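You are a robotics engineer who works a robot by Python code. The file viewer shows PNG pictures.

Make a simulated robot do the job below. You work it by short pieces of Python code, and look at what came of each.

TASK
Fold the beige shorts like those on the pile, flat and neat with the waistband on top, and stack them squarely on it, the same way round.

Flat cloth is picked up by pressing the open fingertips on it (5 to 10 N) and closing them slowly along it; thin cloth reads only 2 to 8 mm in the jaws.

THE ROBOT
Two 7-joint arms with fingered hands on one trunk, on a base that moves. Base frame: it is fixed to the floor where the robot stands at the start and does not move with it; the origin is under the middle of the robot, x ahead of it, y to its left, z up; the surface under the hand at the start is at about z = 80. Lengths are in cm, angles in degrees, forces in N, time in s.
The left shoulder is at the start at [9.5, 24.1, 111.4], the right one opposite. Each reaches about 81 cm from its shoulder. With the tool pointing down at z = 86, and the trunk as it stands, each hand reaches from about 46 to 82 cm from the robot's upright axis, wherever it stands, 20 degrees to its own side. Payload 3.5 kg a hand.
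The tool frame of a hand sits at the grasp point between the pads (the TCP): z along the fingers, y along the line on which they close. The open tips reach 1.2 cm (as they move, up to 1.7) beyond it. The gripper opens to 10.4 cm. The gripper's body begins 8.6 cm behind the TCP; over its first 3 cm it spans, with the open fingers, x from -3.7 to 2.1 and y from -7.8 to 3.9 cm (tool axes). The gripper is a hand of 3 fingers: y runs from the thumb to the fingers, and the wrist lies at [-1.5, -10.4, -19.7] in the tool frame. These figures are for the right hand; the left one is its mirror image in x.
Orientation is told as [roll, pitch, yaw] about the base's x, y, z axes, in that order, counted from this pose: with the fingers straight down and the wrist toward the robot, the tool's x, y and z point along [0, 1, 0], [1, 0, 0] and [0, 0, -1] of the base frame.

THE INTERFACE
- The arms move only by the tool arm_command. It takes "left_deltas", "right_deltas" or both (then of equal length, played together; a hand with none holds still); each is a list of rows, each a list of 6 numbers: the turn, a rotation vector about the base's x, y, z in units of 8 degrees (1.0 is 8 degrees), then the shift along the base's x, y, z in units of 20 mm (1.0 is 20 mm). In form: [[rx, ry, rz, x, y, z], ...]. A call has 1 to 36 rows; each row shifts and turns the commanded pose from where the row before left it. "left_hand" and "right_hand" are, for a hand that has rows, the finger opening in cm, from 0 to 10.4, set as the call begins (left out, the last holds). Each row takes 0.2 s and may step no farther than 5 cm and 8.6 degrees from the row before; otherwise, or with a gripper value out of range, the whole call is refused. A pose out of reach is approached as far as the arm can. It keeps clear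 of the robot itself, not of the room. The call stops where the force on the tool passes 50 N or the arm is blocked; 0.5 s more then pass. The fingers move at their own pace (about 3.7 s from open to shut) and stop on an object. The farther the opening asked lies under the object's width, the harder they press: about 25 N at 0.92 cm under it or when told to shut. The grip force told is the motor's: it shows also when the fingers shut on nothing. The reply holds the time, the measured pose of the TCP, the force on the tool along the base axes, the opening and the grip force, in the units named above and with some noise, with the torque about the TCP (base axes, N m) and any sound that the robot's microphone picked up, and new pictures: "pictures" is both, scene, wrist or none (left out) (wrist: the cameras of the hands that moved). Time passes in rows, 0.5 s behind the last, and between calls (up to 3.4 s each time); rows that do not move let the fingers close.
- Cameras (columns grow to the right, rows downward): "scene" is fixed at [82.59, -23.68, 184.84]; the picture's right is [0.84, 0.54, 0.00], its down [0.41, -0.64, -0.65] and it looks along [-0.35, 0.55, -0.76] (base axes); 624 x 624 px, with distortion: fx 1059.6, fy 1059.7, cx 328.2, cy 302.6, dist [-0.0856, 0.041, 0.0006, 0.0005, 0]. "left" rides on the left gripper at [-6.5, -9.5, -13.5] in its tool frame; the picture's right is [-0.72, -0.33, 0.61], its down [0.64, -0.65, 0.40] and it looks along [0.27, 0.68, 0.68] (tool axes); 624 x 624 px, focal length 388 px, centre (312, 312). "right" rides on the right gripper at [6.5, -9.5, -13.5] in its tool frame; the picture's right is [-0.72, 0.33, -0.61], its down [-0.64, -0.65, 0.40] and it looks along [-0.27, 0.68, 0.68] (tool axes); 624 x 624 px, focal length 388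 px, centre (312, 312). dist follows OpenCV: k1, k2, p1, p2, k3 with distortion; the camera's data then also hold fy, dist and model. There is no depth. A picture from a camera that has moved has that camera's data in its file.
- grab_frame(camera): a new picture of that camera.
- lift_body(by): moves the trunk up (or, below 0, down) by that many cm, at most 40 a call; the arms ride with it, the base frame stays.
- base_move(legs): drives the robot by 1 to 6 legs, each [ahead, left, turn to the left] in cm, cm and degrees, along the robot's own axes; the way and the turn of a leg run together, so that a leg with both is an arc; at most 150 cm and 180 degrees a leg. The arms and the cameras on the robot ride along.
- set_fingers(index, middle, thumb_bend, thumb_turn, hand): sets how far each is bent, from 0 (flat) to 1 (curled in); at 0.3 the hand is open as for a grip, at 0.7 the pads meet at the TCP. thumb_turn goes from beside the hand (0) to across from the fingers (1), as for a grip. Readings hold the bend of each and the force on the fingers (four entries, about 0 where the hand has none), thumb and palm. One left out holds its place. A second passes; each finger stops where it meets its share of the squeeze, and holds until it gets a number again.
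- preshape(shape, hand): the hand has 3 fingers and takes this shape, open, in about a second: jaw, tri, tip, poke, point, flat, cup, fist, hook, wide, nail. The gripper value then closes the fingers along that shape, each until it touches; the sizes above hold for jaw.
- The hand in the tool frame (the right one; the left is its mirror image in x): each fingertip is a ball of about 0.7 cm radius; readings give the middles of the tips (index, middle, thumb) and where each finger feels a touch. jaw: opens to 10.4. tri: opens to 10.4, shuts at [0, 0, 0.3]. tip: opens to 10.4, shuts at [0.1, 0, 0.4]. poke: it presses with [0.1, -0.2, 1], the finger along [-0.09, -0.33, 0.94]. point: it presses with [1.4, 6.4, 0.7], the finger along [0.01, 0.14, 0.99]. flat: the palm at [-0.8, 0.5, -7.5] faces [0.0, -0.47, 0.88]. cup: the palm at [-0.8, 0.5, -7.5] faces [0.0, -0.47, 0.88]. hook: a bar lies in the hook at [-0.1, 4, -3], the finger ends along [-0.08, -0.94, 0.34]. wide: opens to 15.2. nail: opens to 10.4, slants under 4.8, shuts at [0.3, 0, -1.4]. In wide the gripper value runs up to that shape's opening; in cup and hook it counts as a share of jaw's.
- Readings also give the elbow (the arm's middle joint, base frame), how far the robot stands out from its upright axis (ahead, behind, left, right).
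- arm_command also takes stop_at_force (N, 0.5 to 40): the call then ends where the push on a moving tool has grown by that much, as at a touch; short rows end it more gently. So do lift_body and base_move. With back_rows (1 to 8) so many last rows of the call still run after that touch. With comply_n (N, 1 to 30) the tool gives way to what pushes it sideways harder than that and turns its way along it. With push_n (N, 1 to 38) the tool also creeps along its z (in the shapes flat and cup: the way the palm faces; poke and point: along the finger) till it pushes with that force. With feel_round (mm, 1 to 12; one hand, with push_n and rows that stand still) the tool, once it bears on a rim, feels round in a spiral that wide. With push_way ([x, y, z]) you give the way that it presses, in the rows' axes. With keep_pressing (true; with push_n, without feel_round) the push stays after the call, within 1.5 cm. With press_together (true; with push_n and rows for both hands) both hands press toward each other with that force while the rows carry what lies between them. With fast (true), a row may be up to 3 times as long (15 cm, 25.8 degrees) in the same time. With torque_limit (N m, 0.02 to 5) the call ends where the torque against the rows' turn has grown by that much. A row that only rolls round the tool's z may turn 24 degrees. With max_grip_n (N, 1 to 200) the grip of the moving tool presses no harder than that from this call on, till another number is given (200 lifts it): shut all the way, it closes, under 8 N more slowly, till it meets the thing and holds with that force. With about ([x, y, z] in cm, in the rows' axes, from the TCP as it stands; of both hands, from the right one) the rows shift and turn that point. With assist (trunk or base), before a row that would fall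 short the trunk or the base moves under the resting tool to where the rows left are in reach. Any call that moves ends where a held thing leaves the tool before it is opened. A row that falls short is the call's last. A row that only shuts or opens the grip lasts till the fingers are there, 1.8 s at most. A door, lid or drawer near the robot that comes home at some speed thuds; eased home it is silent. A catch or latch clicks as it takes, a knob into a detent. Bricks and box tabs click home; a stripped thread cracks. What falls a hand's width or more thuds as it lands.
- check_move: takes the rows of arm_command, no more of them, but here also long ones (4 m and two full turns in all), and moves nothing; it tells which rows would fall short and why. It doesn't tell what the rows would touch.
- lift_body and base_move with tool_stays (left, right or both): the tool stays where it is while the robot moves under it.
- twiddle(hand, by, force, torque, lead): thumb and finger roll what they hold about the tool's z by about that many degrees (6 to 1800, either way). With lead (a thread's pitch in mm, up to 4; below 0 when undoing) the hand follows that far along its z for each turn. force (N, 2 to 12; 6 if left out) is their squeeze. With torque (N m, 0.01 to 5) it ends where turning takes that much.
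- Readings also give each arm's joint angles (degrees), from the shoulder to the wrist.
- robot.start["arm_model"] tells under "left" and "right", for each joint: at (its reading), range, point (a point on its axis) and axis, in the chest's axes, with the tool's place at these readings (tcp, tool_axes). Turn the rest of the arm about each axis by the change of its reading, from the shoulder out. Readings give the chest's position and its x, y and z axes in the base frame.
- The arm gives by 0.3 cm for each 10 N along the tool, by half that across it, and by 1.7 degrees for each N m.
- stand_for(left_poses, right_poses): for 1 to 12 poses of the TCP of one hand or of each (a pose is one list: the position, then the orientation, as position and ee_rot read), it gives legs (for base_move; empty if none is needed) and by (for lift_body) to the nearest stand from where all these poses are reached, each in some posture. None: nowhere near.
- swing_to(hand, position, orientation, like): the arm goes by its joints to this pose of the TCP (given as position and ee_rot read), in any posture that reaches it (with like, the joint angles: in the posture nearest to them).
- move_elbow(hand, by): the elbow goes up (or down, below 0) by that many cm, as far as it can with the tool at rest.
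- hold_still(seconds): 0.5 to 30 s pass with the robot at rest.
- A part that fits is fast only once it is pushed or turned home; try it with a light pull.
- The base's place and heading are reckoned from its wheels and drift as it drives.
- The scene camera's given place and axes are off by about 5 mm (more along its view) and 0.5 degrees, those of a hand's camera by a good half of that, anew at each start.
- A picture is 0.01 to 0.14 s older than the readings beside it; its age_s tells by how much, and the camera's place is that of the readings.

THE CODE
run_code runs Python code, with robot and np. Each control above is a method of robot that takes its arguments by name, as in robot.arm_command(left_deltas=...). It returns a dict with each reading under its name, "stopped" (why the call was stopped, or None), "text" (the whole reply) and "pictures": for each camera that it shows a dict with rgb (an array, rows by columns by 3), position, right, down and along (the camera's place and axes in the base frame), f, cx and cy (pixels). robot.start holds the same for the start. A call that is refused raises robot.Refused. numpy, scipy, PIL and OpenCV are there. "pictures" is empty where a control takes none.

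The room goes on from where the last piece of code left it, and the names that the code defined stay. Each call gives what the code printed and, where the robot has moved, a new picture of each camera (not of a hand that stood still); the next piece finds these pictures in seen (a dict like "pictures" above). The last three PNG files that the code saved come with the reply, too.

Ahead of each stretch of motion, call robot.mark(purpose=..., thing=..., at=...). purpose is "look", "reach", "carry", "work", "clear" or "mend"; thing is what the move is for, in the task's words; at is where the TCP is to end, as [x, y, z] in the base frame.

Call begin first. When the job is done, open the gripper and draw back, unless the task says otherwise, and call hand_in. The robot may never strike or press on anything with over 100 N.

Request:
begin()

```text
The code runs in /workdir/runs/start0.
time: 0.0
left_position: [33.13, 46.08, 108.85]
left_ee_rot: [0.0, -0.1, 0.0]
left_force: [0.0, 0.0, 0.0]
left_wrist_torque: [0.0, 0.0, 0.0]
left_finger_gap: 10.37
left_grip_force: 0.1
left_shape: jaw
left_bend: [0.3, 0.3, 0.3, 0.97]
left_finger forces: [0.0, 0.0, 0.0, 0.1, 0.0, 0.1]
left_fingertips: [[-0.55, 5.84, 0.32], [1.09, 5.96, 0.41], [-0.01, -5.82, 0.2]]
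left_joint angles: [-45.8, 73.0, 106.0, 124.9, 97.7, -98.3, 18.7]
left_elbow: [3.8, 53.7, 108.8]
right_position: [46.63, 7.83, 112.37]
right_ee_rot: [0.0, 0.0, 0.0]
right_force: [0.0, 0.0, 0.0]
right_wrist_torque: [0.0, 0.0, 0.0]
right_finger_gap: 10.37
right_grip_force: 0.2
right_shape: jaw
right_bend: [0.3, 0.3, 0.3, 0.97]
right_finger forces: [0.0, 0.1, 0.0, 0.0, 0.0, 0.1]
right_fingertips: [[0.56, 5.89, 0.24], [-1.16, 5.84, 0.39], [0.03, -5.89, 0.26]]
right_joint angles: [132.9, 0.0, -82.4, 88.9, -96.3, 97.5, -91.9]
right_elbow: [35.2, -21.2, 127.2]
trunk travel left (down, up): [-21.2, 54.2]
robot x, y, heading: [-0.05, -0.21, -0.3]
stands out: [54.0, 24.0, 60.0, 29.0]
chest position: [7.52, 0.0, 111.79]
chest axes: [[0.978, 0.0, -0.2087], [0.0, 1.0, 0.0], [0.2087, 0.0, 0.978]]
at 0 s; pictures: scene, right, left
```

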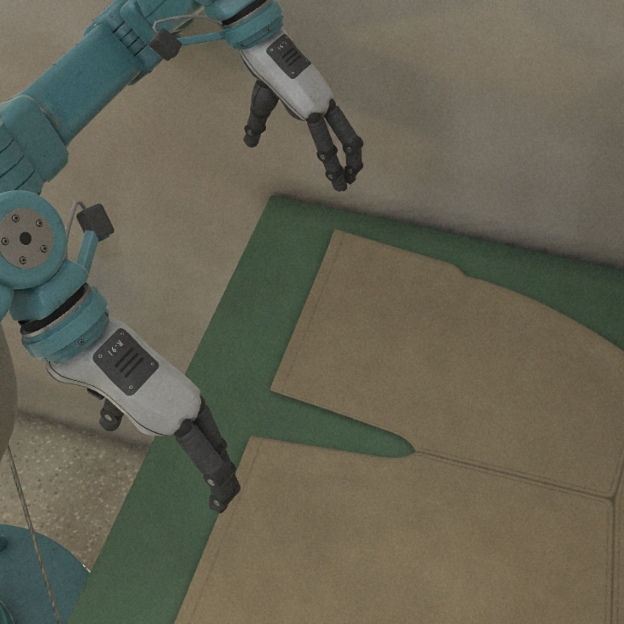

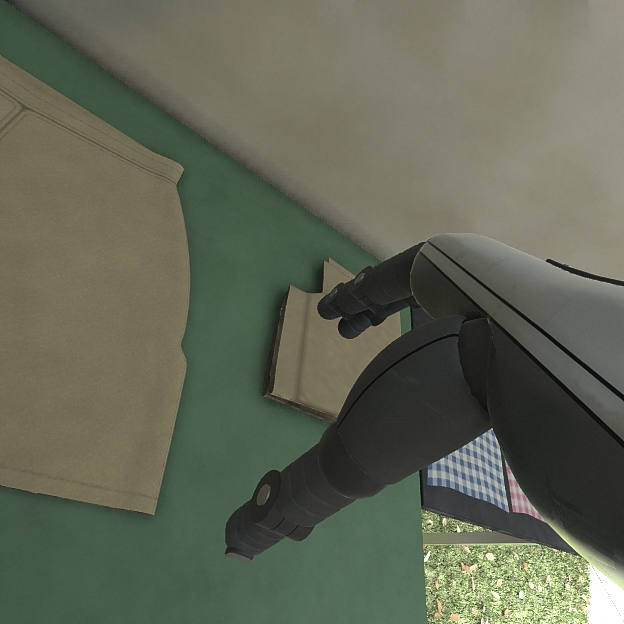

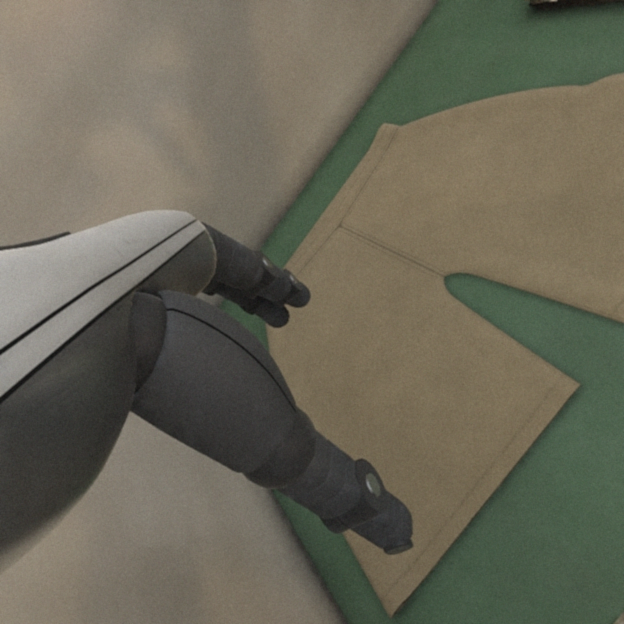

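```python
import cv2, numpy as np
from PIL import Image
print(robot.start.keys())
P=robot.start['pictures']
for k,v in P.items():
    print(k,{a:b for a,b in v.items() if a!='rgb'})
def proj(c,pts):
    pts=np.asarray(pts,float)
    d=pts-np.array(c['position'])
    x=d@np.array(c['right']);y=d@np.array(c['down']);z=d@np.array(c['along'])
    z=np.where(z<1e-3,np.nan,z)
    x=x/z;y=y/z
    if c.get('dist') is not None:
        k1,k2,p1,p2,k3=c['dist'];r2=x*x+y*y
        f=1+k1*r2+k2*r2**2+k3*r2**3
        x,y=x*f+2*p1*x*y+p2*(r2+2*x*x),y*f+p1*(r2+2*y*y)+2*p2*x*y
    return np.stack([c['f']*x+c['cx'],c.get('fy',c['f'])*y+c['cy']],-1)
def ray(c,uv):
    K=np.array([[c['f'],0,c['cx']],[0,c.get('fy',c['f']),c['cy']],[0,0,1.]])
    d=np.array(c.get('dist') if c.get('dist') is not None else [0,0,0,0,0],float)
    n=cv2.undistortPoints(np.array([[uv]],float),K,d)[0,0]
    r=n[0]*np.array(c['right'])+n[1]*np.array(c['down'])+np.array(c['along'])
    return np.array(c['position'],float),r/np.linalg.norm(r)
def hit(c,uv,z=80):
    o,r=ray(c,uv);return o+r*(z-o[2])/r[2]
def ortho(c,z=80,xr=(10,100),yr=(-60,70),s=7,grid=True):
    xs=np.arange(xr[1],xr[0],-1/s);ys=np.arange(yr[1],yr[0],-1/s)
    X,Y=np.meshgrid(xs,ys,indexing='ij')
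    uv=np.nan_to_num(proj(c,np.stack([X,Y,np.full_like(X,z)],-1)),nan=-10).astype(np.float32)
    im=cv2.remap(np.ascontiguousarray(c['rgb']),uv[...,0],uv[...,1],cv2.INTER_CUBIC)
    if grid:
        for x in range(int(np.ceil(xr[0]/10))*10,int(xr[1])+1,10):
            r=int((xr[1]-x)*s);cv2.line(im,(0,r),(8,r),(255,255,0),1);cv2.putText(im,str(x),(10,r+4),0,0.4,(255,255,0),1)
            for y in range(int(np.ceil(yr[0]/10))*10,int(yr[1])+1,10):
                cv2.drawMarker(im,(int((yr[1]-y)*s),r),(255,255,0),cv2.MARKER_CROSS,5,1)
        for y in range(int(np.ceil(yr[0]/10))*10,int(yr[1])+1,10):
            cc=int((yr[1]-y)*s);cv2.putText(im,str(y),(cc-8,12),0,0.4,(255,255,0),1)
    return im
def save(im,n): Image.fromarray(im).save(n)
for k in P: save(ortho(P[k]),f'o_{k}.png')
```

```text
dict_keys(['stopped', 'text', 'time', 'left_position', 'left_ee_rot', 'left_force', 'left_wrist_torque', 'left_finger_gap', 'left_grip_force', 'left_shape', 'left_bend', 'left_finger forces', 'left_fingertips', 'left_joint angles', 'left_elbow', 'right_position', 'right_ee_rot', 'right_force', 'right_wrist_torque', 'right_finger_gap', 'right_grip_force', 'right_shape', 'right_bend', 'right_finger forces', 'right_fingertips', 'right_joint angles', 'right_elbow', 'trunk travel left (down, up)', 'robot x, y, heading', 'stands out', 'chest position', 'chest axes', 'pictures', 'arm_model'])
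scene {'position': array([ 82.59, -23.68, 184.84]), 'right': array([0.8391, 0.5439, 0.    ]), 'down': array([ 0.4129, -0.637 , -0.6509]), 'along': array([-0.354 ,  0.5462, -0.7591]), 'f': 1059.6, 'cx': 328.2, 'cy': 302.6, 'fy': 1059.7, 'dist': array([-0.0856,  0.041 ,  0.0006,  0.0005,  0.    ]), 'model': 'radial', 'age_s': 0.048}
right {'position': array([ 37.08,  14.27, 125.81]), 'right': array([ 0.3258, -0.7194,  0.6134]), 'down': array([-0.6533, -0.6404, -0.404 ]), 'along': array([ 0.6835, -0.2691, -0.6786]), 'f': 388.2, 'cx': 312.0, 'cy': 312.0, 'age_s': 0.034}
left {'position': array([ 23.71,  39.73, 122.34]), 'right': array([-0.3249, -0.7193, -0.614 ]), 'down': array([-0.6515,  0.6408, -0.4059]), 'along': array([ 0.6855,  0.2682, -0.677 ]), 'f': 388.2, 'cx': 312.0, 'cy': 312.0, 'age_s': 0.028}
at 0 s; pictures: o_scene.png, o_right.png, o_left.png
```

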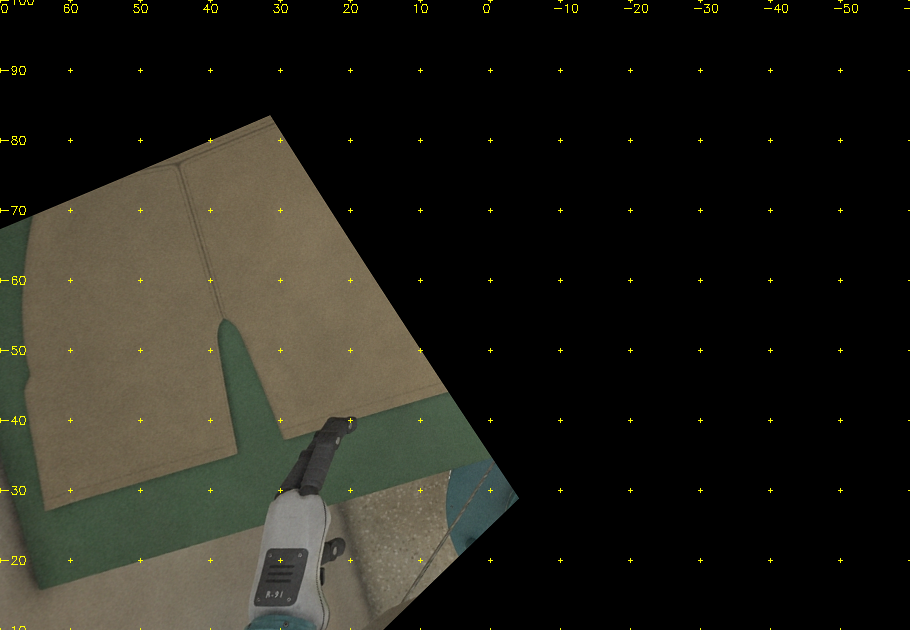

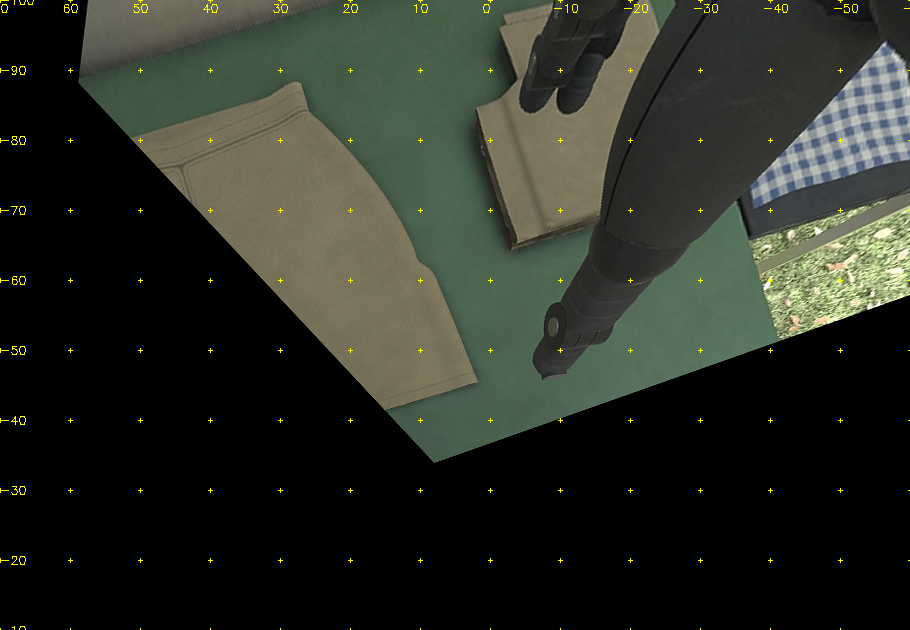

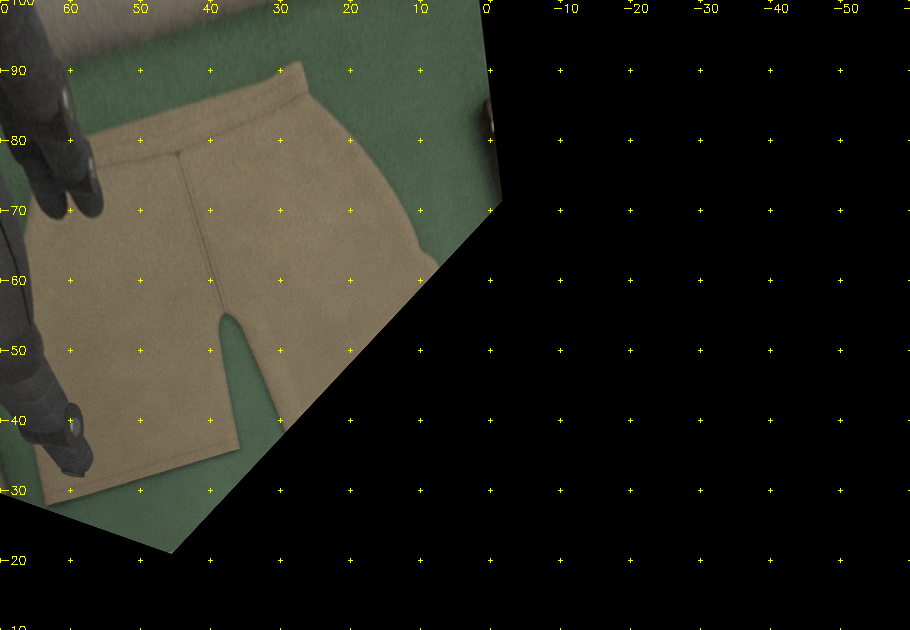

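```python
def grab(cam,n=4):
    L=[]
    for i in range(n):
        r=robot.grab_frame(camera=cam)
        c=r['pictures'][cam] if 'pictures' in r else r
        L.append(c['rgb'].astype(float))
    c=dict(c);c['rgb']=np.clip(np.mean(L,0),0,255).astype(np.uint8);return c
S0={k:grab(k,6) for k in ['scene','left','right']}
def crop(c,x0,y0,x1,y1,s=4,gain=1.0):
    im=cv2.resize(c['rgb'][y0:y1,x0:x1],None,fx=s,fy=s,interpolation=cv2.INTER_CUBIC)
    return np.clip(im*gain,0,255).astype(np.uint8)
save(crop(S0['right'],240,230,440,440,5,1.5),'a.png')
save(crop(S0['left'],480,0,624,110,6,1.7),'b.png')
save(crop(S0['right'],0,0,312,540,2,1.5),'c.png')
```

```text
at 0 s; pictures: a.png, b.png, c.png
```

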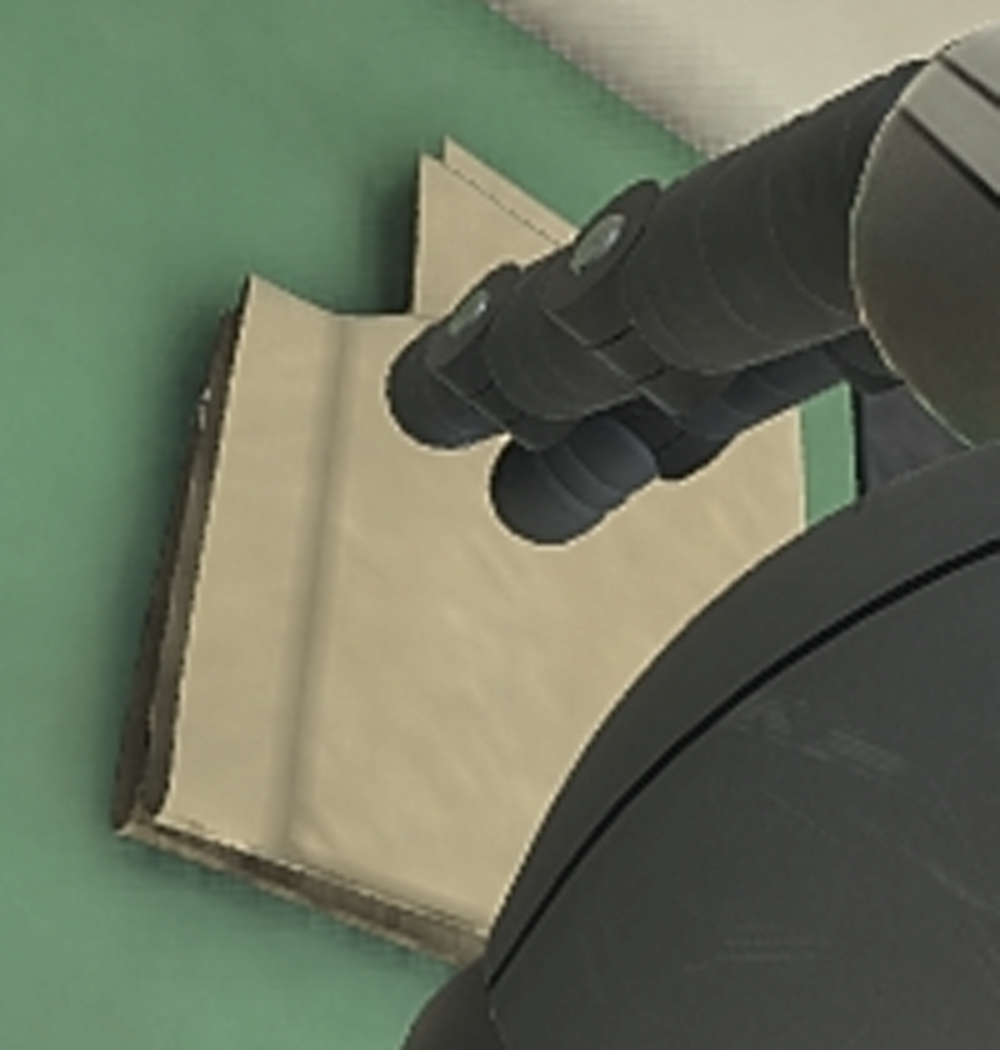

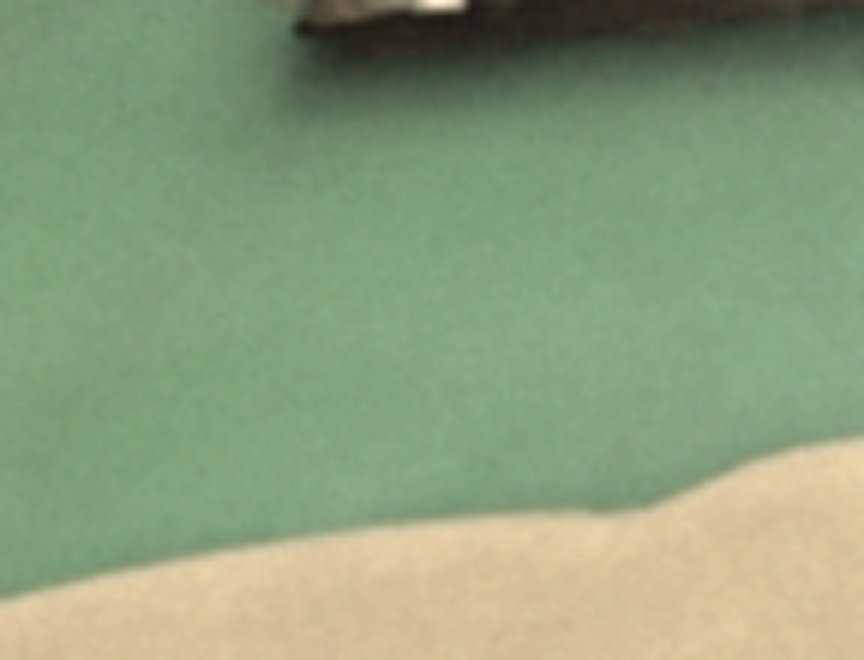

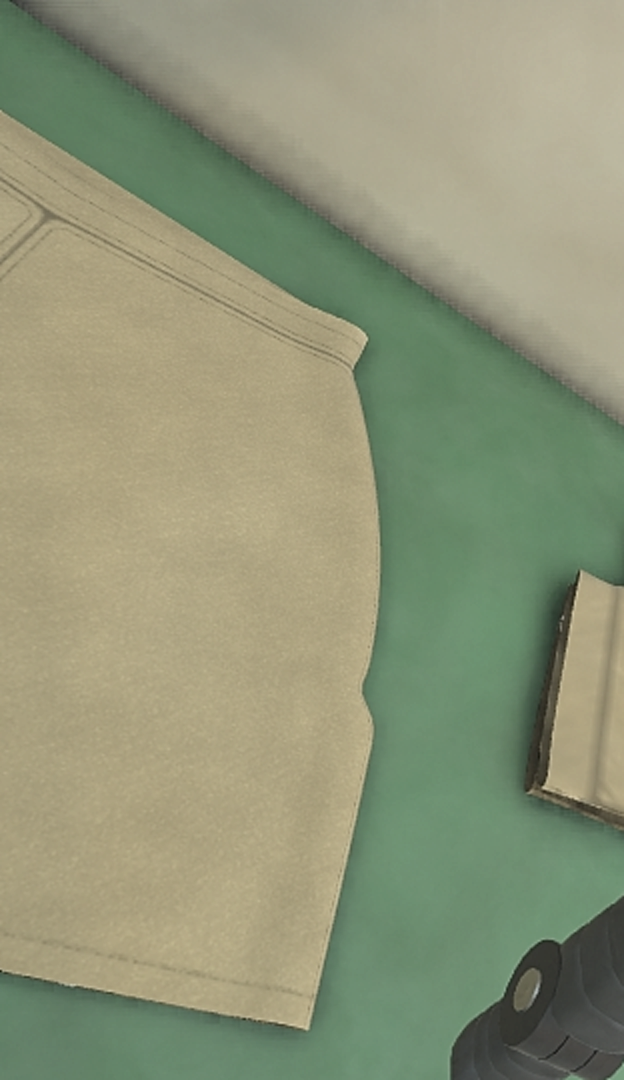

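```python
import json
print(robot.start['arm_model'])
def tri(obs):
    A=np.zeros((3,3));b=np.zeros(3)
    for c,uv in obs:
        o,r=ray(c,uv);M=np.eye(3)-np.outer(r,r);A+=M;b+=M@o
    p=np.linalg.solve(A,b)
    return p,[np.round(proj(c,p)-uv,1) for c,uv in obs]
sc,l,r_=S0['scene'],S0['left'],S0['right']
print('crotch',tri([(sc,(415,452)),(l,(445,277))]))
print('L hem inner',tri([(sc,(271,390)),(l,(580,385))]))
print('L hem outer',tri([(sc,(335,229)),(l,(392,616))]))
print('seam/waist',tri([(sc,(613,498)),(l,(342,226)),(r_,(24,108))]))
print('R waist corner',tri([(l,(384,123)),(r_,(184,169))]))
TH=np.radians(16.2)
def T(p,th=None):
    th=TH if th is None else th
    p=np.asarray(p,float);c,s=np.cos(th),np.sin(th)
    return np.stack([c*p[...,0]+s*p[...,1],-s*p[...,0]+c*p[...,1],p[...,2]],-1)
def B(p):
    return T(p,-TH)
for n,c,uv,z in [('mat corner',sc,(272,195),80),('mat near',sc,(68,622),80),('mat left',sc,(622,266),80),('wallfloor1',sc,(20,411),0),('wallfloor2',sc,(140,449),0),
  ('far1',r_,(5,3),80),('far2',r_,(378,258),80),('far3',l,(437,2),80),('far4',l,(265,230),80),('left',l,(345,622),80),('left',l,(275,490),80),('right',r_,(411,310),80),('right',r_,(425,622),80),
  ('base',sc,(0,526),30),('base',sc,(50,541),30),('base',sc,(88,575),30),('base',sc,(0,526),20),('base',sc,(50,541),20),('base',sc,(88,575),20)]:
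    p=hit(c,uv,z);print(n,p.round(1),T(p).round(1))
save(crop(S0['scene'],0,150,312,624,2,1.7),'a.png')
save(crop(S0['scene'],0,0,624,624,1.6,1.7),'b.png')
```

```text
{'left': {'at': [-45.8, 72.99, 105.99, 124.93, 97.69, -98.34, 18.68], 'range': [[-66.0, 170.0], [-23.0, 147.0], [-147.0, 147.0], [2.0, 144.0], [-164.0, 164.0], [-115.0, 115.0], [-172.0, 172.0]], 'point': [[2.0, 17.35, 0.0], [2.0, 24.05, 0.0], [0.1, 32.7, -1.85], [-2.98, 53.7, -3.74], [1.77, 53.59, 4.32], [11.29, 47.59, 19.54], [15.45, 47.59, 15.95]], 'axis': [[0.0, -1.0, 0.0], [0.6972, 0.0, -0.7169], [0.2097, -0.9562, 0.204], [0.8591, 0.0806, -0.5055], [-0.5029, 0.3169, -0.8042], [-0.2094, -0.9473, -0.2423], [-0.7567, 0.0001, 0.6537]], 'slides': [False, False, False, False, False, False, False], 'tcp': [25.66, 46.08, 2.46], 'tool_axes': [[0.0, 1.0, -0.0001], [0.9775, 0.0, 0.2109], [0.2109, -0.0001, -0.9775]]}, 'right': {'at': [132.92, 0.01, -82.37, 88.92, -96.3, 97.47, -91.88], 'range': [[-66.0, 170.0], [-23.0, 147.0], [-147.0, 147.0], [2.0, 144.0], [-164.0, 164.0], [-115.0, 115.0], [-172.0, 172.0]], 'point': [[2.0, -17.35, 0.0], [2.0, -24.05, 0.0], [8.63, -24.05, 6.16], [23.83, -21.21, 20.82], [25.25, -12.44, 23.75], [23.8, 6.32, 25.84], [27.96, 6.32, 22.23]], 'axis': [[0.0, -1.0, 0.0], [0.681, 0.0, -0.7323], [0.7323, -0.0002, 0.681], [-0.675, -0.1328, 0.7258], [-0.0765, 0.991, 0.1101], [-0.6553, 0.0333, -0.7546], [0.755, -0.0001, -0.6557]], 'slides': [False, False, False, False, False, False, False], 'tcp': [38.13, 7.84, 8.72], 'tool_axes': [[0.0004, 1.0, 0.0003], [0.978, -0.0004, 0.2084], [0.2084, 0.0002, -0.978]]}}
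crotch (array([54.80741198, 37.87274127, 80.43248078]), [array([ 0.8, -0.5]), array([ 0.9, -0. ])])
L hem inner (array([35.72842556, 35.89385758, 80.5457207 ]), [array([ 0.1, -0. ]), array([ 0.1, -0. ])])
L hem outer (array([27.71344988, 62.67016712, 81.01830113]), [array([-0.1,  0.1]), array([-0.3, -0.1])])
seam/waist (array([76.55571967, 44.41398424, 80.24174164]), [array([-1.8,  1.3]), array([1.2, 1.6]), array([ 1.3, -4. ])])
R waist corner (array([88.03325184, 27.22812785, 81.04856832]), [array([4. , 1.6]), array([ 1.1, -4.8])])
mat corner [15.9 64.4 80. ] [33.3 57.4 80. ]
mat near [34.8  0.  80. ] [33.4 -9.7 80. ]
mat left [63.5 78.8 80. ] [82.9 58.  80. ]
wallfloor1 [-42.1  48.1  -0. ] [-27.  58.  -0.]
wallfloor2 [-14.6  54.8  -0. ] [ 1.3 56.7 -0. ]
far1 [88.5 58.3 80. ] [101.3  31.3  80. ]
far2 [110.4 -12.5  80. ] [102.6 -42.8  80. ]
far3 [108.4   3.2  80. ] [105.  -27.2  80. ]
far4 [94.4 57.7 80. ] [106.7  29.1  80. ]
left [29.2 68.6 80. ] [47.2 57.7 80. ]
left [45.7 72.9 80. ] [64.2 57.3 80. ]
right [104.9 -25.3  80. ] [ 93.7 -53.6  80. ]
right [ 51.4 -40.9  80. ] [ 37.9 -53.6  80. ]
base [-8.6 17.7 30. ] [-3.4 19.4 30. ]
base [ 0.2 20.2 30. ] [ 5.8 19.4 30. ]
base [ 9.3 19.1 30. ] [14.3 15.7 30. ]
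base [-14.5  20.4  20. ] [-8.3 23.6 20. ]
base [-5.2 23.1 20. ] [ 1.5 23.6 20. ]
base [ 4.6 21.9 20. ] [10.5 19.7 20. ]
at 0 s; pictures: a.png, b.png
```

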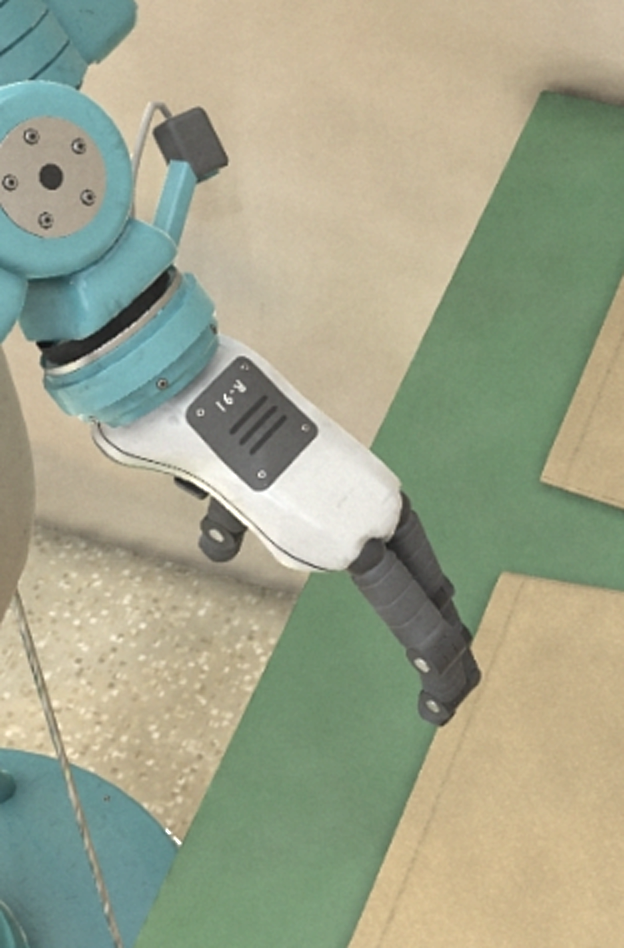

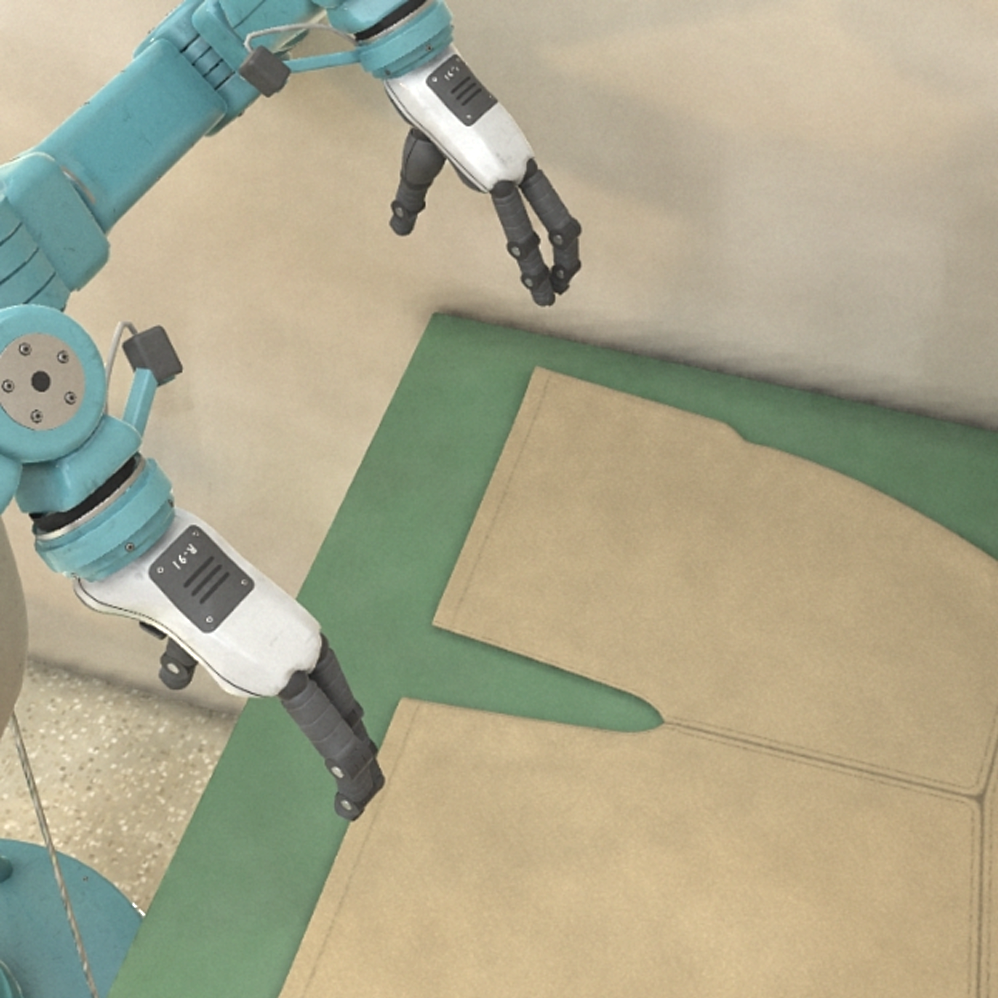

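```python
def pose(u,v,z,yaw=0,roll=0,pitch=0):
    p=B([u,v,z]);return [float(p[0]),float(p[1]),float(z),roll,pitch,16.2+yaw]
def sf(**k):
    try:
        r=robot.stand_for(**k);print(r['text'] if isinstance(r,dict) else r)
    except Exception as e: print('ERR',e)
sf(right_poses=[pose(89,3,81)])
sf(right_poses=[pose(89,3,81),pose(89,40,81)])
sf(right_poses=[pose(89,3,81),pose(89,40,81)],left_poses=[pose(47,-9,81),pose(47,51,81)])
sf(left_poses=[pose(89,3,81),pose(89,40,81)],right_poses=[pose(47,-9,81),pose(47,51,81)])
sf(left_poses=[pose(89,3,81)],right_poses=[pose(47,-9,81)])
sf(right_poses=[pose(110,0,81)])
p0=np.array(robot.start['right_position'])
for tgt in [B([80,3,81]),B([89,3,81]),B([100,3,81])]:
    d=(tgt-p0)/2
    r=robot.check_move(right_deltas=[[0,0,2,*d]]);print(r['text'])
```

```text
legs: [[15.0, 22.5, 0.0], [0.0, 0.0, 30.0]]
by: 0.0
legs: [[7.5, 30.0, 0.0], [0.0, 0.0, 60.0]]
by: 0.0
legs: None
by: None
legs: None
by: None
legs: [[7.5, 7.5, 0.0], [0.0, 0.0, -15.0]]
by: -10.0
legs: [[22.5, 0.0, 0.0], [0.0, 0.0, 90.0]]
by: 0.0
right hand would fall short: row 1 (row 1: joint 2 at its end (1 is at the shoulder); short by 22.5 cm and 7.0 degrees; no clear posture reaches the last pose from here; it does with the base 14.1 cm ahead and 14.1 to the left; with assist the robot looks for a place from which the rows are in reach)
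right fingertips at the last pose, as now bent (base frame): [[81.4, 27.4, 80.7], [82.0, 25.8, 80.6], [70.3, 23.6, 80.8]]
right hand would fall short: row 1 (row 1: joint 2 at its end (1 is at the shoulder); short by 31.5 cm and 10.0 degrees; no clear posture reaches the last pose from here; it does with the base 21.2 cm ahead and 21.2 to the left; with assist the robot looks for a place from which the rows are in reach)
right fingertips at the last pose, as now bent (base frame): [[90.0, 29.9, 80.7], [90.6, 28.3, 80.6], [79.0, 26.1, 80.8]]
right hand would fall short: row 1 (row 1: joint 2 at its end (1 is at the shoulder); short by 42.2 cm and 11.0 degrees; no clear posture reaches the last pose from here; it does with the base 31.8 cm ahead and 31.8 to the left; with assist the robot looks for a place from which the rows are in reach)
right fingertips at the last pose, as now bent (base frame): [[100.6, 33.0, 80.7], [101.2, 31.4, 80.6], [89.5, 29.2, 80.8]]
at 0 s; pictures: scene
```

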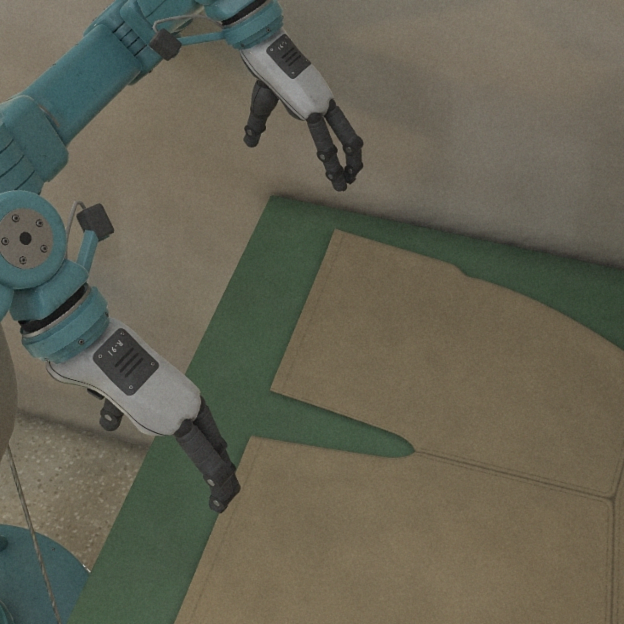

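```python
save(crop(S0['right'],380,280,624,624,3,1.2),'a.png')
from scipy.spatial.transform import Rotation as Rot
from scipy.optimize import least_squares
AM=robot.start['arm_model']
def fk(side,q):
    m=AM[side];R=np.eye(3);t=np.zeros(3);pts=[]
    for i in range(7):
        a=np.array(m['axis'][i]);a=a/np.linalg.norm(a);p=np.array(m['point'][i])
        pts.append(R@p+t)
        th=np.radians(q[i]-m['at'][i]);K=np.array([[0,-a[2],a[1]],[a[2],0,-a[0]],[-a[1],a[0],0]])
        Ri=np.eye(3)+np.sin(th)*K+(1-np.cos(th))*K@K
        t=R@(p-Ri@p)+t;R=R@Ri
    return R@np.array(m['tcp'])+t,R@np.array(m['tool_axes']).T,np.array(pts)
st=robot.start
CH=(np.array(st['chest position']),np.array(st['chest axes']).T)
for s in ['left','right']:
    p,R,pts=fk(s,st[s+'_joint angles']);print(s,CH[1]@p+CH[0],(CH[1]@R).round(2));print((pts@CH[1].T+CH[0]).round(1)); print(T(pts@CH[1].T+CH[0]).round(1))
    print(np.linalg.norm(pts[3]-pts[1]),np.linalg.norm(pts[5]-pts[3]),R.T@(pts[5]-p),R.T@(pts[6]-p))
```

```text
left [ 33.14661701  46.07818715 108.85888126] [[-0.  1.  0.]
 [ 1.  0. -0.]
 [-0.  0. -1.]]
[[  9.5  17.4 111.4]
 [  9.5  24.  111.4]
 [  7.2  32.7 110. ]
 [  3.8  53.7 108.8]
 [ 10.2  53.6 115.7]
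 [ 22.6  47.6 128.6]
 [ 26.   47.6 124.2]]
[[ 13.9  14.  111.4]
 [ 15.8  20.5 111.4]
 [ 16.1  29.4 110. ]
 [ 18.7  50.5 108.8]
 [ 24.7  48.6 115.7]
 [ 35.   39.4 128.6]
 [ 38.2  38.5 124.2]]
30.297037813506464 27.9807683637413 [  1.50829299 -10.44450315 -19.72648388] [  1.508651  -7.135234 -15.339915]
right [ 46.64277468   7.82257055 112.33376496] [[ 0.  1. -0.]
 [ 1. -0. -0.]
 [-0. -0. -1.]]
[[  9.5 -17.4 111.4]
 [  9.5 -24.  111.4]
 [ 17.2 -24.  116. ]
 [ 35.2 -21.2 127.2]
 [ 37.2 -12.4 129.7]
 [ 36.2   6.3 132.1]
 [ 39.5   6.3 127.7]]
[[  4.3 -19.3 111.4]
 [  2.4 -25.7 111.4]
 [  9.9 -27.9 116. ]
 [ 27.9 -30.2 127.2]
 [ 32.2 -22.3 129.7]
 [ 36.5  -4.  132.1]
 [ 39.7  -5.  127.7]]
30.299949056488778 27.98396326469859 [ -1.52059525 -10.44632415 -19.73003588] [ -1.520015  -7.130168 -15.332512]
at 0 s; pictures: a.png
```

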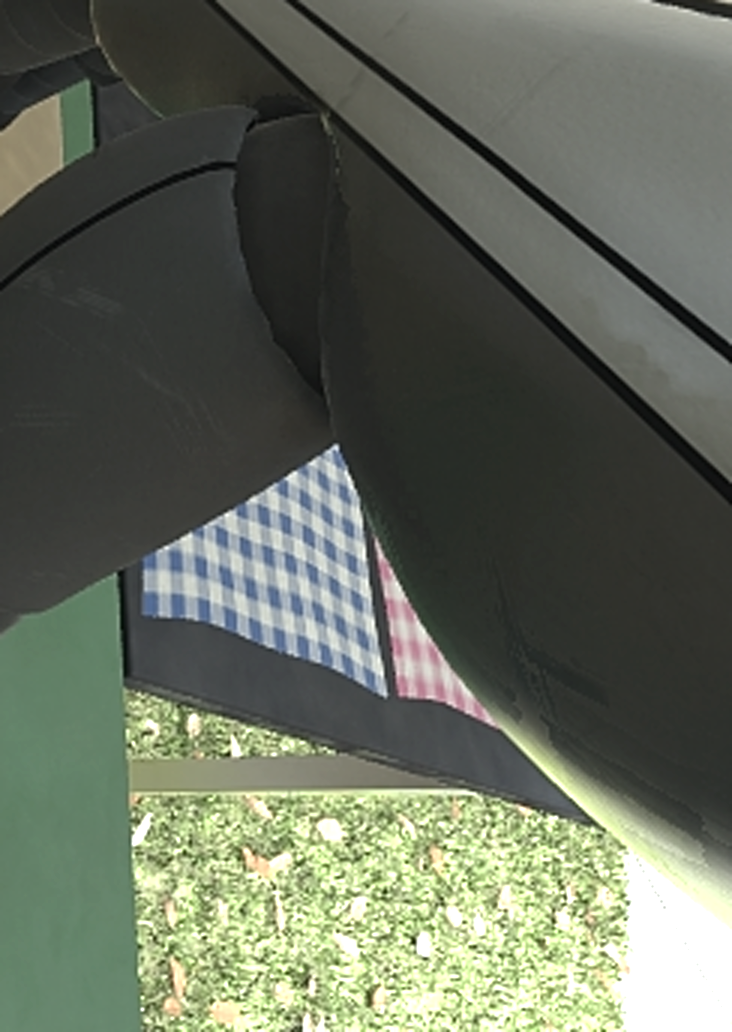

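```python
pl=np.array(st['left_position'])
for x in [72,76,78,80,83,86,90,94,98,104]:
    d=(np.array([x,22.5,81])-pl)/2
    r=robot.check_move(left_deltas=[[0,0,0,*d]]);print(x,r['text'].split('\n')[0])
print([k for k in r.keys()])
for x in [45,40,35,30]:
    d=(np.array([x,22.5,81])-pl)/2
    r=robot.check_move(left_deltas=[[0,0,0,*d]]);print(x,r['text'].split('\n')[0])
```

```text
72 left hand would fall short: row 1 (row 1: joint 1, 2 at its end (1 is at the shoulder); short by 4.9 cm and 0.0 degrees; another posture of the arm reaches the last pose; with assist the robot looks for a place from which the rows are in reach)
76 left hand would fall short: row 1 (row 1: joint 1, 2 at its end (1 is at the shoulder); short by 8.2 cm and 0.0 degrees; another posture of the arm reaches the last pose; with assist the robot looks for a place from which the rows are in reach)
78 left hand would fall short: row 1 (row 1: joint 1, 2 at its end (1 is at the shoulder); short by 9.8 cm and 0.0 degrees; the last pose is in reach with the trunk moved by -10.0 cm; with assist the robot looks for a place from which the rows are in reach)
80 left hand would fall short: row 1 (row 1: joint 1, 2 at its end (1 is at the shoulder); short by 11.6 cm and 0.0 degrees; the last pose is in reach with the trunk moved by -15.0 cm; with assist the robot looks for a place from which the rows are in reach)
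83 left hand would fall short: row 1 (row 1: joint 1, 2 at its end (1 is at the shoulder); short by 14.2 cm and 0.0 degrees; the last pose is in reach with the trunk moved by -15.0 cm; with assist the robot looks for a place from which the rows are in reach)
86 left hand would fall short: row 1 (row 1: joint 1, 2 at its end (1 is at the shoulder); short by 16.9 cm and 0.0 degrees; the last pose is in reach with the trunk moved by -20.0 cm; with assist the robot looks for a place from which the rows are in reach)
90 left hand would fall short: row 1 (row 1: joint 1, 2 at its end (1 is at the shoulder); short by 20.6 cm and 0.0 degrees; no clear posture reaches the last pose from here; it does with the base 10.0 cm ahead and 0.0 to the left and the trunk moved by -15.0; with assist the robot looks for a place from which the rows are in reach)
94 left hand would fall short: row 1 (row 1: joint 1, 2 at its end (1 is at the shoulder); short by 24.4 cm and 0.0 degrees; no clear posture reaches the last pose from here; it does with the base 20.0 cm ahead and 0.0 to the left and the trunk moved by -15.0; with assist the robot looks for a place from which the rows are in reach)
98 left hand would fall short: row 1 (row 1: joint 1, 2 at its end (1 is at the shoulder); short by 28.2 cm and 0.0 degrees; no clear posture reaches the last pose from here; it does with the base 20.0 cm ahead and 0.0 to the left and the trunk moved by -15.0; with assist the robot looks for a place from which the rows are in reach)
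104 left hand would fall short: row 1 (row 1: joint 1, 2 at its end (1 is at the shoulder); short by 33.9 cm and 0.0 degrees; no clear posture reaches the last pose from here; it does with the base 30.0 cm ahead and 0.0 to the left and the trunk moved by -15.0; with assist the robot looks for a place from which the rows are in reach)
['stopped', 'text', 'left hand would fall short', 'left fingertips at the last pose, as now bent (base frame)', 'pictures']
45 left hand would fall short: row 1 (row 1: joint 4 at its end (1 is at the shoulder); short by 22.4 cm and 0.0 degrees; another posture of the arm reaches the last pose; with assist the robot looks for a place from which the rows are in reach)
40 left hand would fall short: row 1 (row 1: joint 4 at its end (1 is at the shoulder); short by 24.9 cm and 0.0 degrees; the last pose is in reach with the trunk moved by 5.0 cm; with assist the robot looks for a place from which the rows are in reach)
35 left hand would fall short: row 1 (row 1: joint 4 at its end (1 is at the shoulder); short by 25.9 cm and 0.0 degrees; the last pose is in reach with the trunk moved by 10.0 cm; with assist the robot looks for a place from which the rows are in reach)
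30 left hand would fall short: row 1 (row 1: joint 4 at its end (1 is at the shoulder); short by 27.0 cm and 0.0 degrees; the last pose is in reach with the trunk moved by 10.0 cm; with assist the robot looks for a place from which the rows are in reach)
at 0 s; pictures: scene
```

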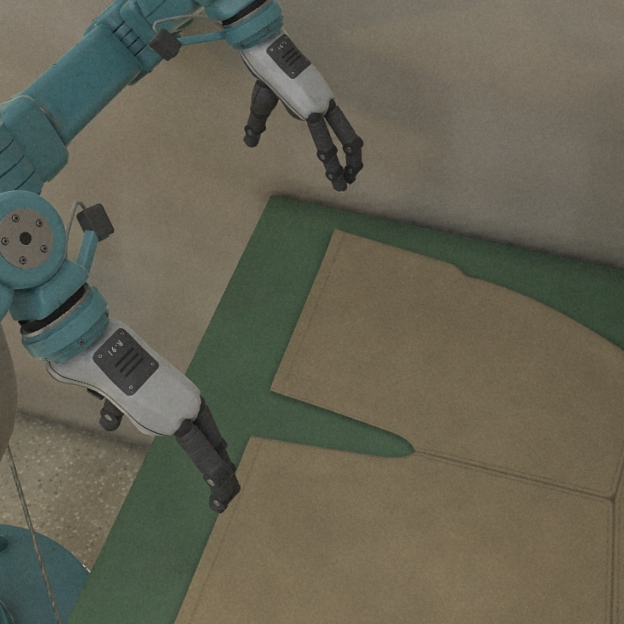

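```python
def sf(**k):
    try:
        r=robot.stand_for(**k)
        legs=r['legs']
        if legs is None: print('None');return
        x,y,h=st['robot x, y, heading']
        for a,b,c in legs:
            x+=a*np.cos(np.radians(h))-b*np.sin(np.radians(h));y+=a*np.sin(np.radians(h))+b*np.cos(np.radians(h));h+=c
        print(legs,r['by'],'table uv',T([x,y,0]).round(1)[:2],'h',round(h-16.2,1))
    except Exception as e: print('ERR',e)
for u in [100,110,120,130,150]:
    print(u,end=' ');sf(right_poses=[pose(u,0,81)])
for u in [90,100,110,120]:
    print(u,end=' ');sf(right_poses=[pose(u,-20,81)],left_poses=[pose(u,20,81)])
print('start, right far');
for yl in [0,-45,-90]:
    sf(right_poses=[pose(88.5,4,81,15)],left_poses=[pose(47,-8,81,yl)])
print('end, right far');
for yl in [45,0,-45]:
    sf(right_poses=[pose(88.5,39,81,30)],left_poses=[pose(47,50,81,yl)])
print('end, left far');
for yl in [0,45,90]:
    sf(left_poses=[pose(88.5,39,81,0)],right_poses=[pose(47,50,81,yl)])
```

```text
100 [[15.0, 22.5, 0.0], [0.0, 0.0, 60.0]] 0.0 table uv [20.7 17.1] h 43.5
110 [[22.5, 0.0, 0.0], [0.0, 0.0, 90.0]] 0.0 table uv [21.5 -6.6] h 73.5
120 None
130 None
150 None
90 [[22.5, 0.0, 0.0], [0.0, 0.0, 15.0]] 0.0 table uv [21.5 -6.6] h -1.5
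100 None
110 None
120 None
start, right far
[[22.5, -22.5, 0.0], [0.0, 0.0, 90.0]] 0.0 table uv [ 15.1 -28.2] h 73.5
[[15.0, -7.5, 0.0], [0.0, 0.0, 60.0]] 0.0 table uv [ 12.1 -11.6] h 43.5
[[15.0, 15.0, 0.0], [0.0, 0.0, 30.0]] 0.0 table uv [18.5  9.9] h 13.5
end, right far
[[15.0, 22.5, 0.0], [0.0, 0.0, 60.0]] 0.0 table uv [20.7 17.1] h 43.5
[[15.0, 22.5, 0.0], [0.0, 0.0, 60.0]] 0.0 table uv [20.7 17.1] h 43.5
[[15.0, 22.5, 0.0], [0.0, 0.0, 60.0]] 0.0 table uv [20.7 17.1] h 43.5
end, left far
[[15.0, 30.0, 0.0], [0.0, 0.0, -90.0]] 0.0 table uv [22.8 24.3] h -106.5
[[7.5, 30.0, 0.0], [0.0, 0.0, 15.0]] 0.0 table uv [15.6 26.4] h -1.5
[[7.5, 30.0, 0.0], [0.0, 0.0, 15.0]] 0.0 table uv [15.6 26.4] h -1.5
at 0 s; pictures: scene
```

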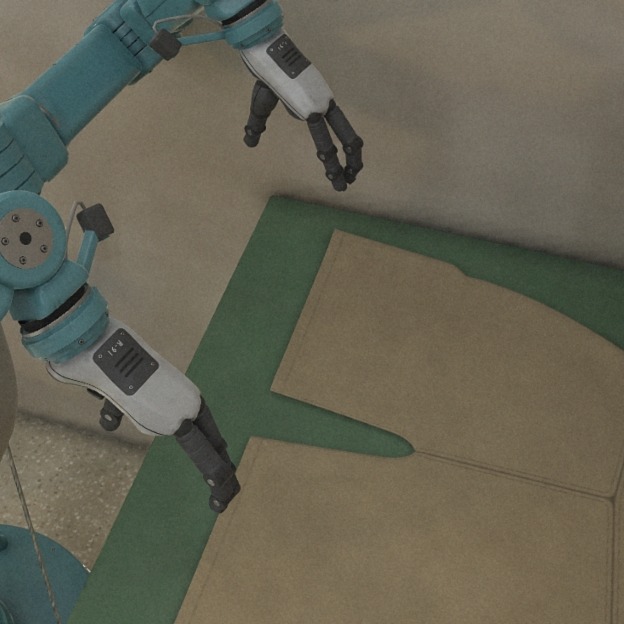

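```python
print('pile, right far')
for yl in [90,45,0]:
    sf(right_poses=[pose(88,-47,85,90),pose(88,-25,108,90)],left_poses=[pose(61,-47,85,yl),pose(61,-25,108,yl)])
print('pile, left far')
for yl in [-90,-45]:
    sf(left_poses=[pose(88,-47,85,yl),pose(88,-25,108,yl)],right_poses=[pose(61,-47,85,yl),pose(61,-25,108,yl)])
print('probe right side')
for u,v in [(100,-50),(100,-70),(100,-90),(90,-110),(60,-110),(30,-120),(0,-130),(30,-150)]:
    print(u,v,end=' ');sf(left_poses=[pose(u,v,110,0)])
def orthoT(c,z=80,ur=(25,110),vr=(-60,62),s=7,gain=1.4,step=10):
    us=np.arange(ur[1],ur[0],-1/s);vs=np.arange(vr[1],vr[0],-1/s)
    U,V=np.meshgrid(us,vs,indexing='ij')
    uv=np.nan_to_num(proj(c,B(np.stack([U,V,np.full_like(U,z)],-1))),nan=-10).astype(np.float32)
    im=cv2.remap(np.ascontiguousarray(c['rgb']),uv[...,0],uv[...,1],cv2.INTER_CUBIC)
    im=np.clip(im*gain,0,255).astype(np.uint8)
    U0=range(int(np.ceil(ur[0]/step))*step,int(ur[1])+1,step);V0=range(int(np.ceil(vr[0]/step))*step,int(vr[1])+1,step)
    for x in U0:
        r=int(round((ur[1]-x)*s));cv2.putText(im,str(x),(2,r+4),0,0.4,(255,255,0),1)
        for y in V0: cv2.drawMarker(im,(int(round((vr[1]-y)*s)),r),(255,0,0),cv2.MARKER_CROSS,5,1)
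    for y in V0: cv2.putText(im,str(y),(int((vr[1]-y)*s)-8,12),0,0.4,(255,255,0),1)
    return im
save(orthoT(S0['right'],83,(50,100),(-58,-8),18,step=5),'a.png')
save(orthoT(S0['scene'],80.4,(30,100),(-15,60),12,step=5,gain=1.7),'b.png')
save(orthoT(S0['right'],80.4,(30,100),(-15,60),12,step=5),'c.png')
```

```text
pile, right far
[[60.0, -67.5, 0.0], [0.0, 0.0, 90.0]] 10.0 table uv [ 38.3 -81.9] h 73.5
None
None
pile, left far
None
None
probe right side
100 -50 [[60.0, -67.5, 0.0]] 0.0 table uv [ 38.3 -81.9] h -16.5
100 -70 [[52.5, -67.5, 0.0]] 0.0 table uv [ 31.1 -79.8] h -16.5
100 -90 [[60.0, -75.0, 0.0]] 0.0 table uv [ 36.1 -89.1] h -16.5
90 -110 [[60.0, -90.0, 0.0]] 0.0 table uv [  31.9 -103.5] h -16.5
60 -110 [[52.5, -75.0, 0.0]] 10.0 table uv [ 28.9 -87. ] h -16.5
30 -120 [[30.0, -97.5, 0.0]] 10.0 table uv [   1.  -102.2] h -16.5
0 -130 [[0.0, -112.5, 0.0]] 10.0 table uv [ -32.1 -108.1] h -16.5
30 -150 [[37.5, -120.0, 0.0]] 20.0 table uv [   1.8 -125.9] h -16.5
at 0 s; pictures: scene, a.png, b.png, c.png
```

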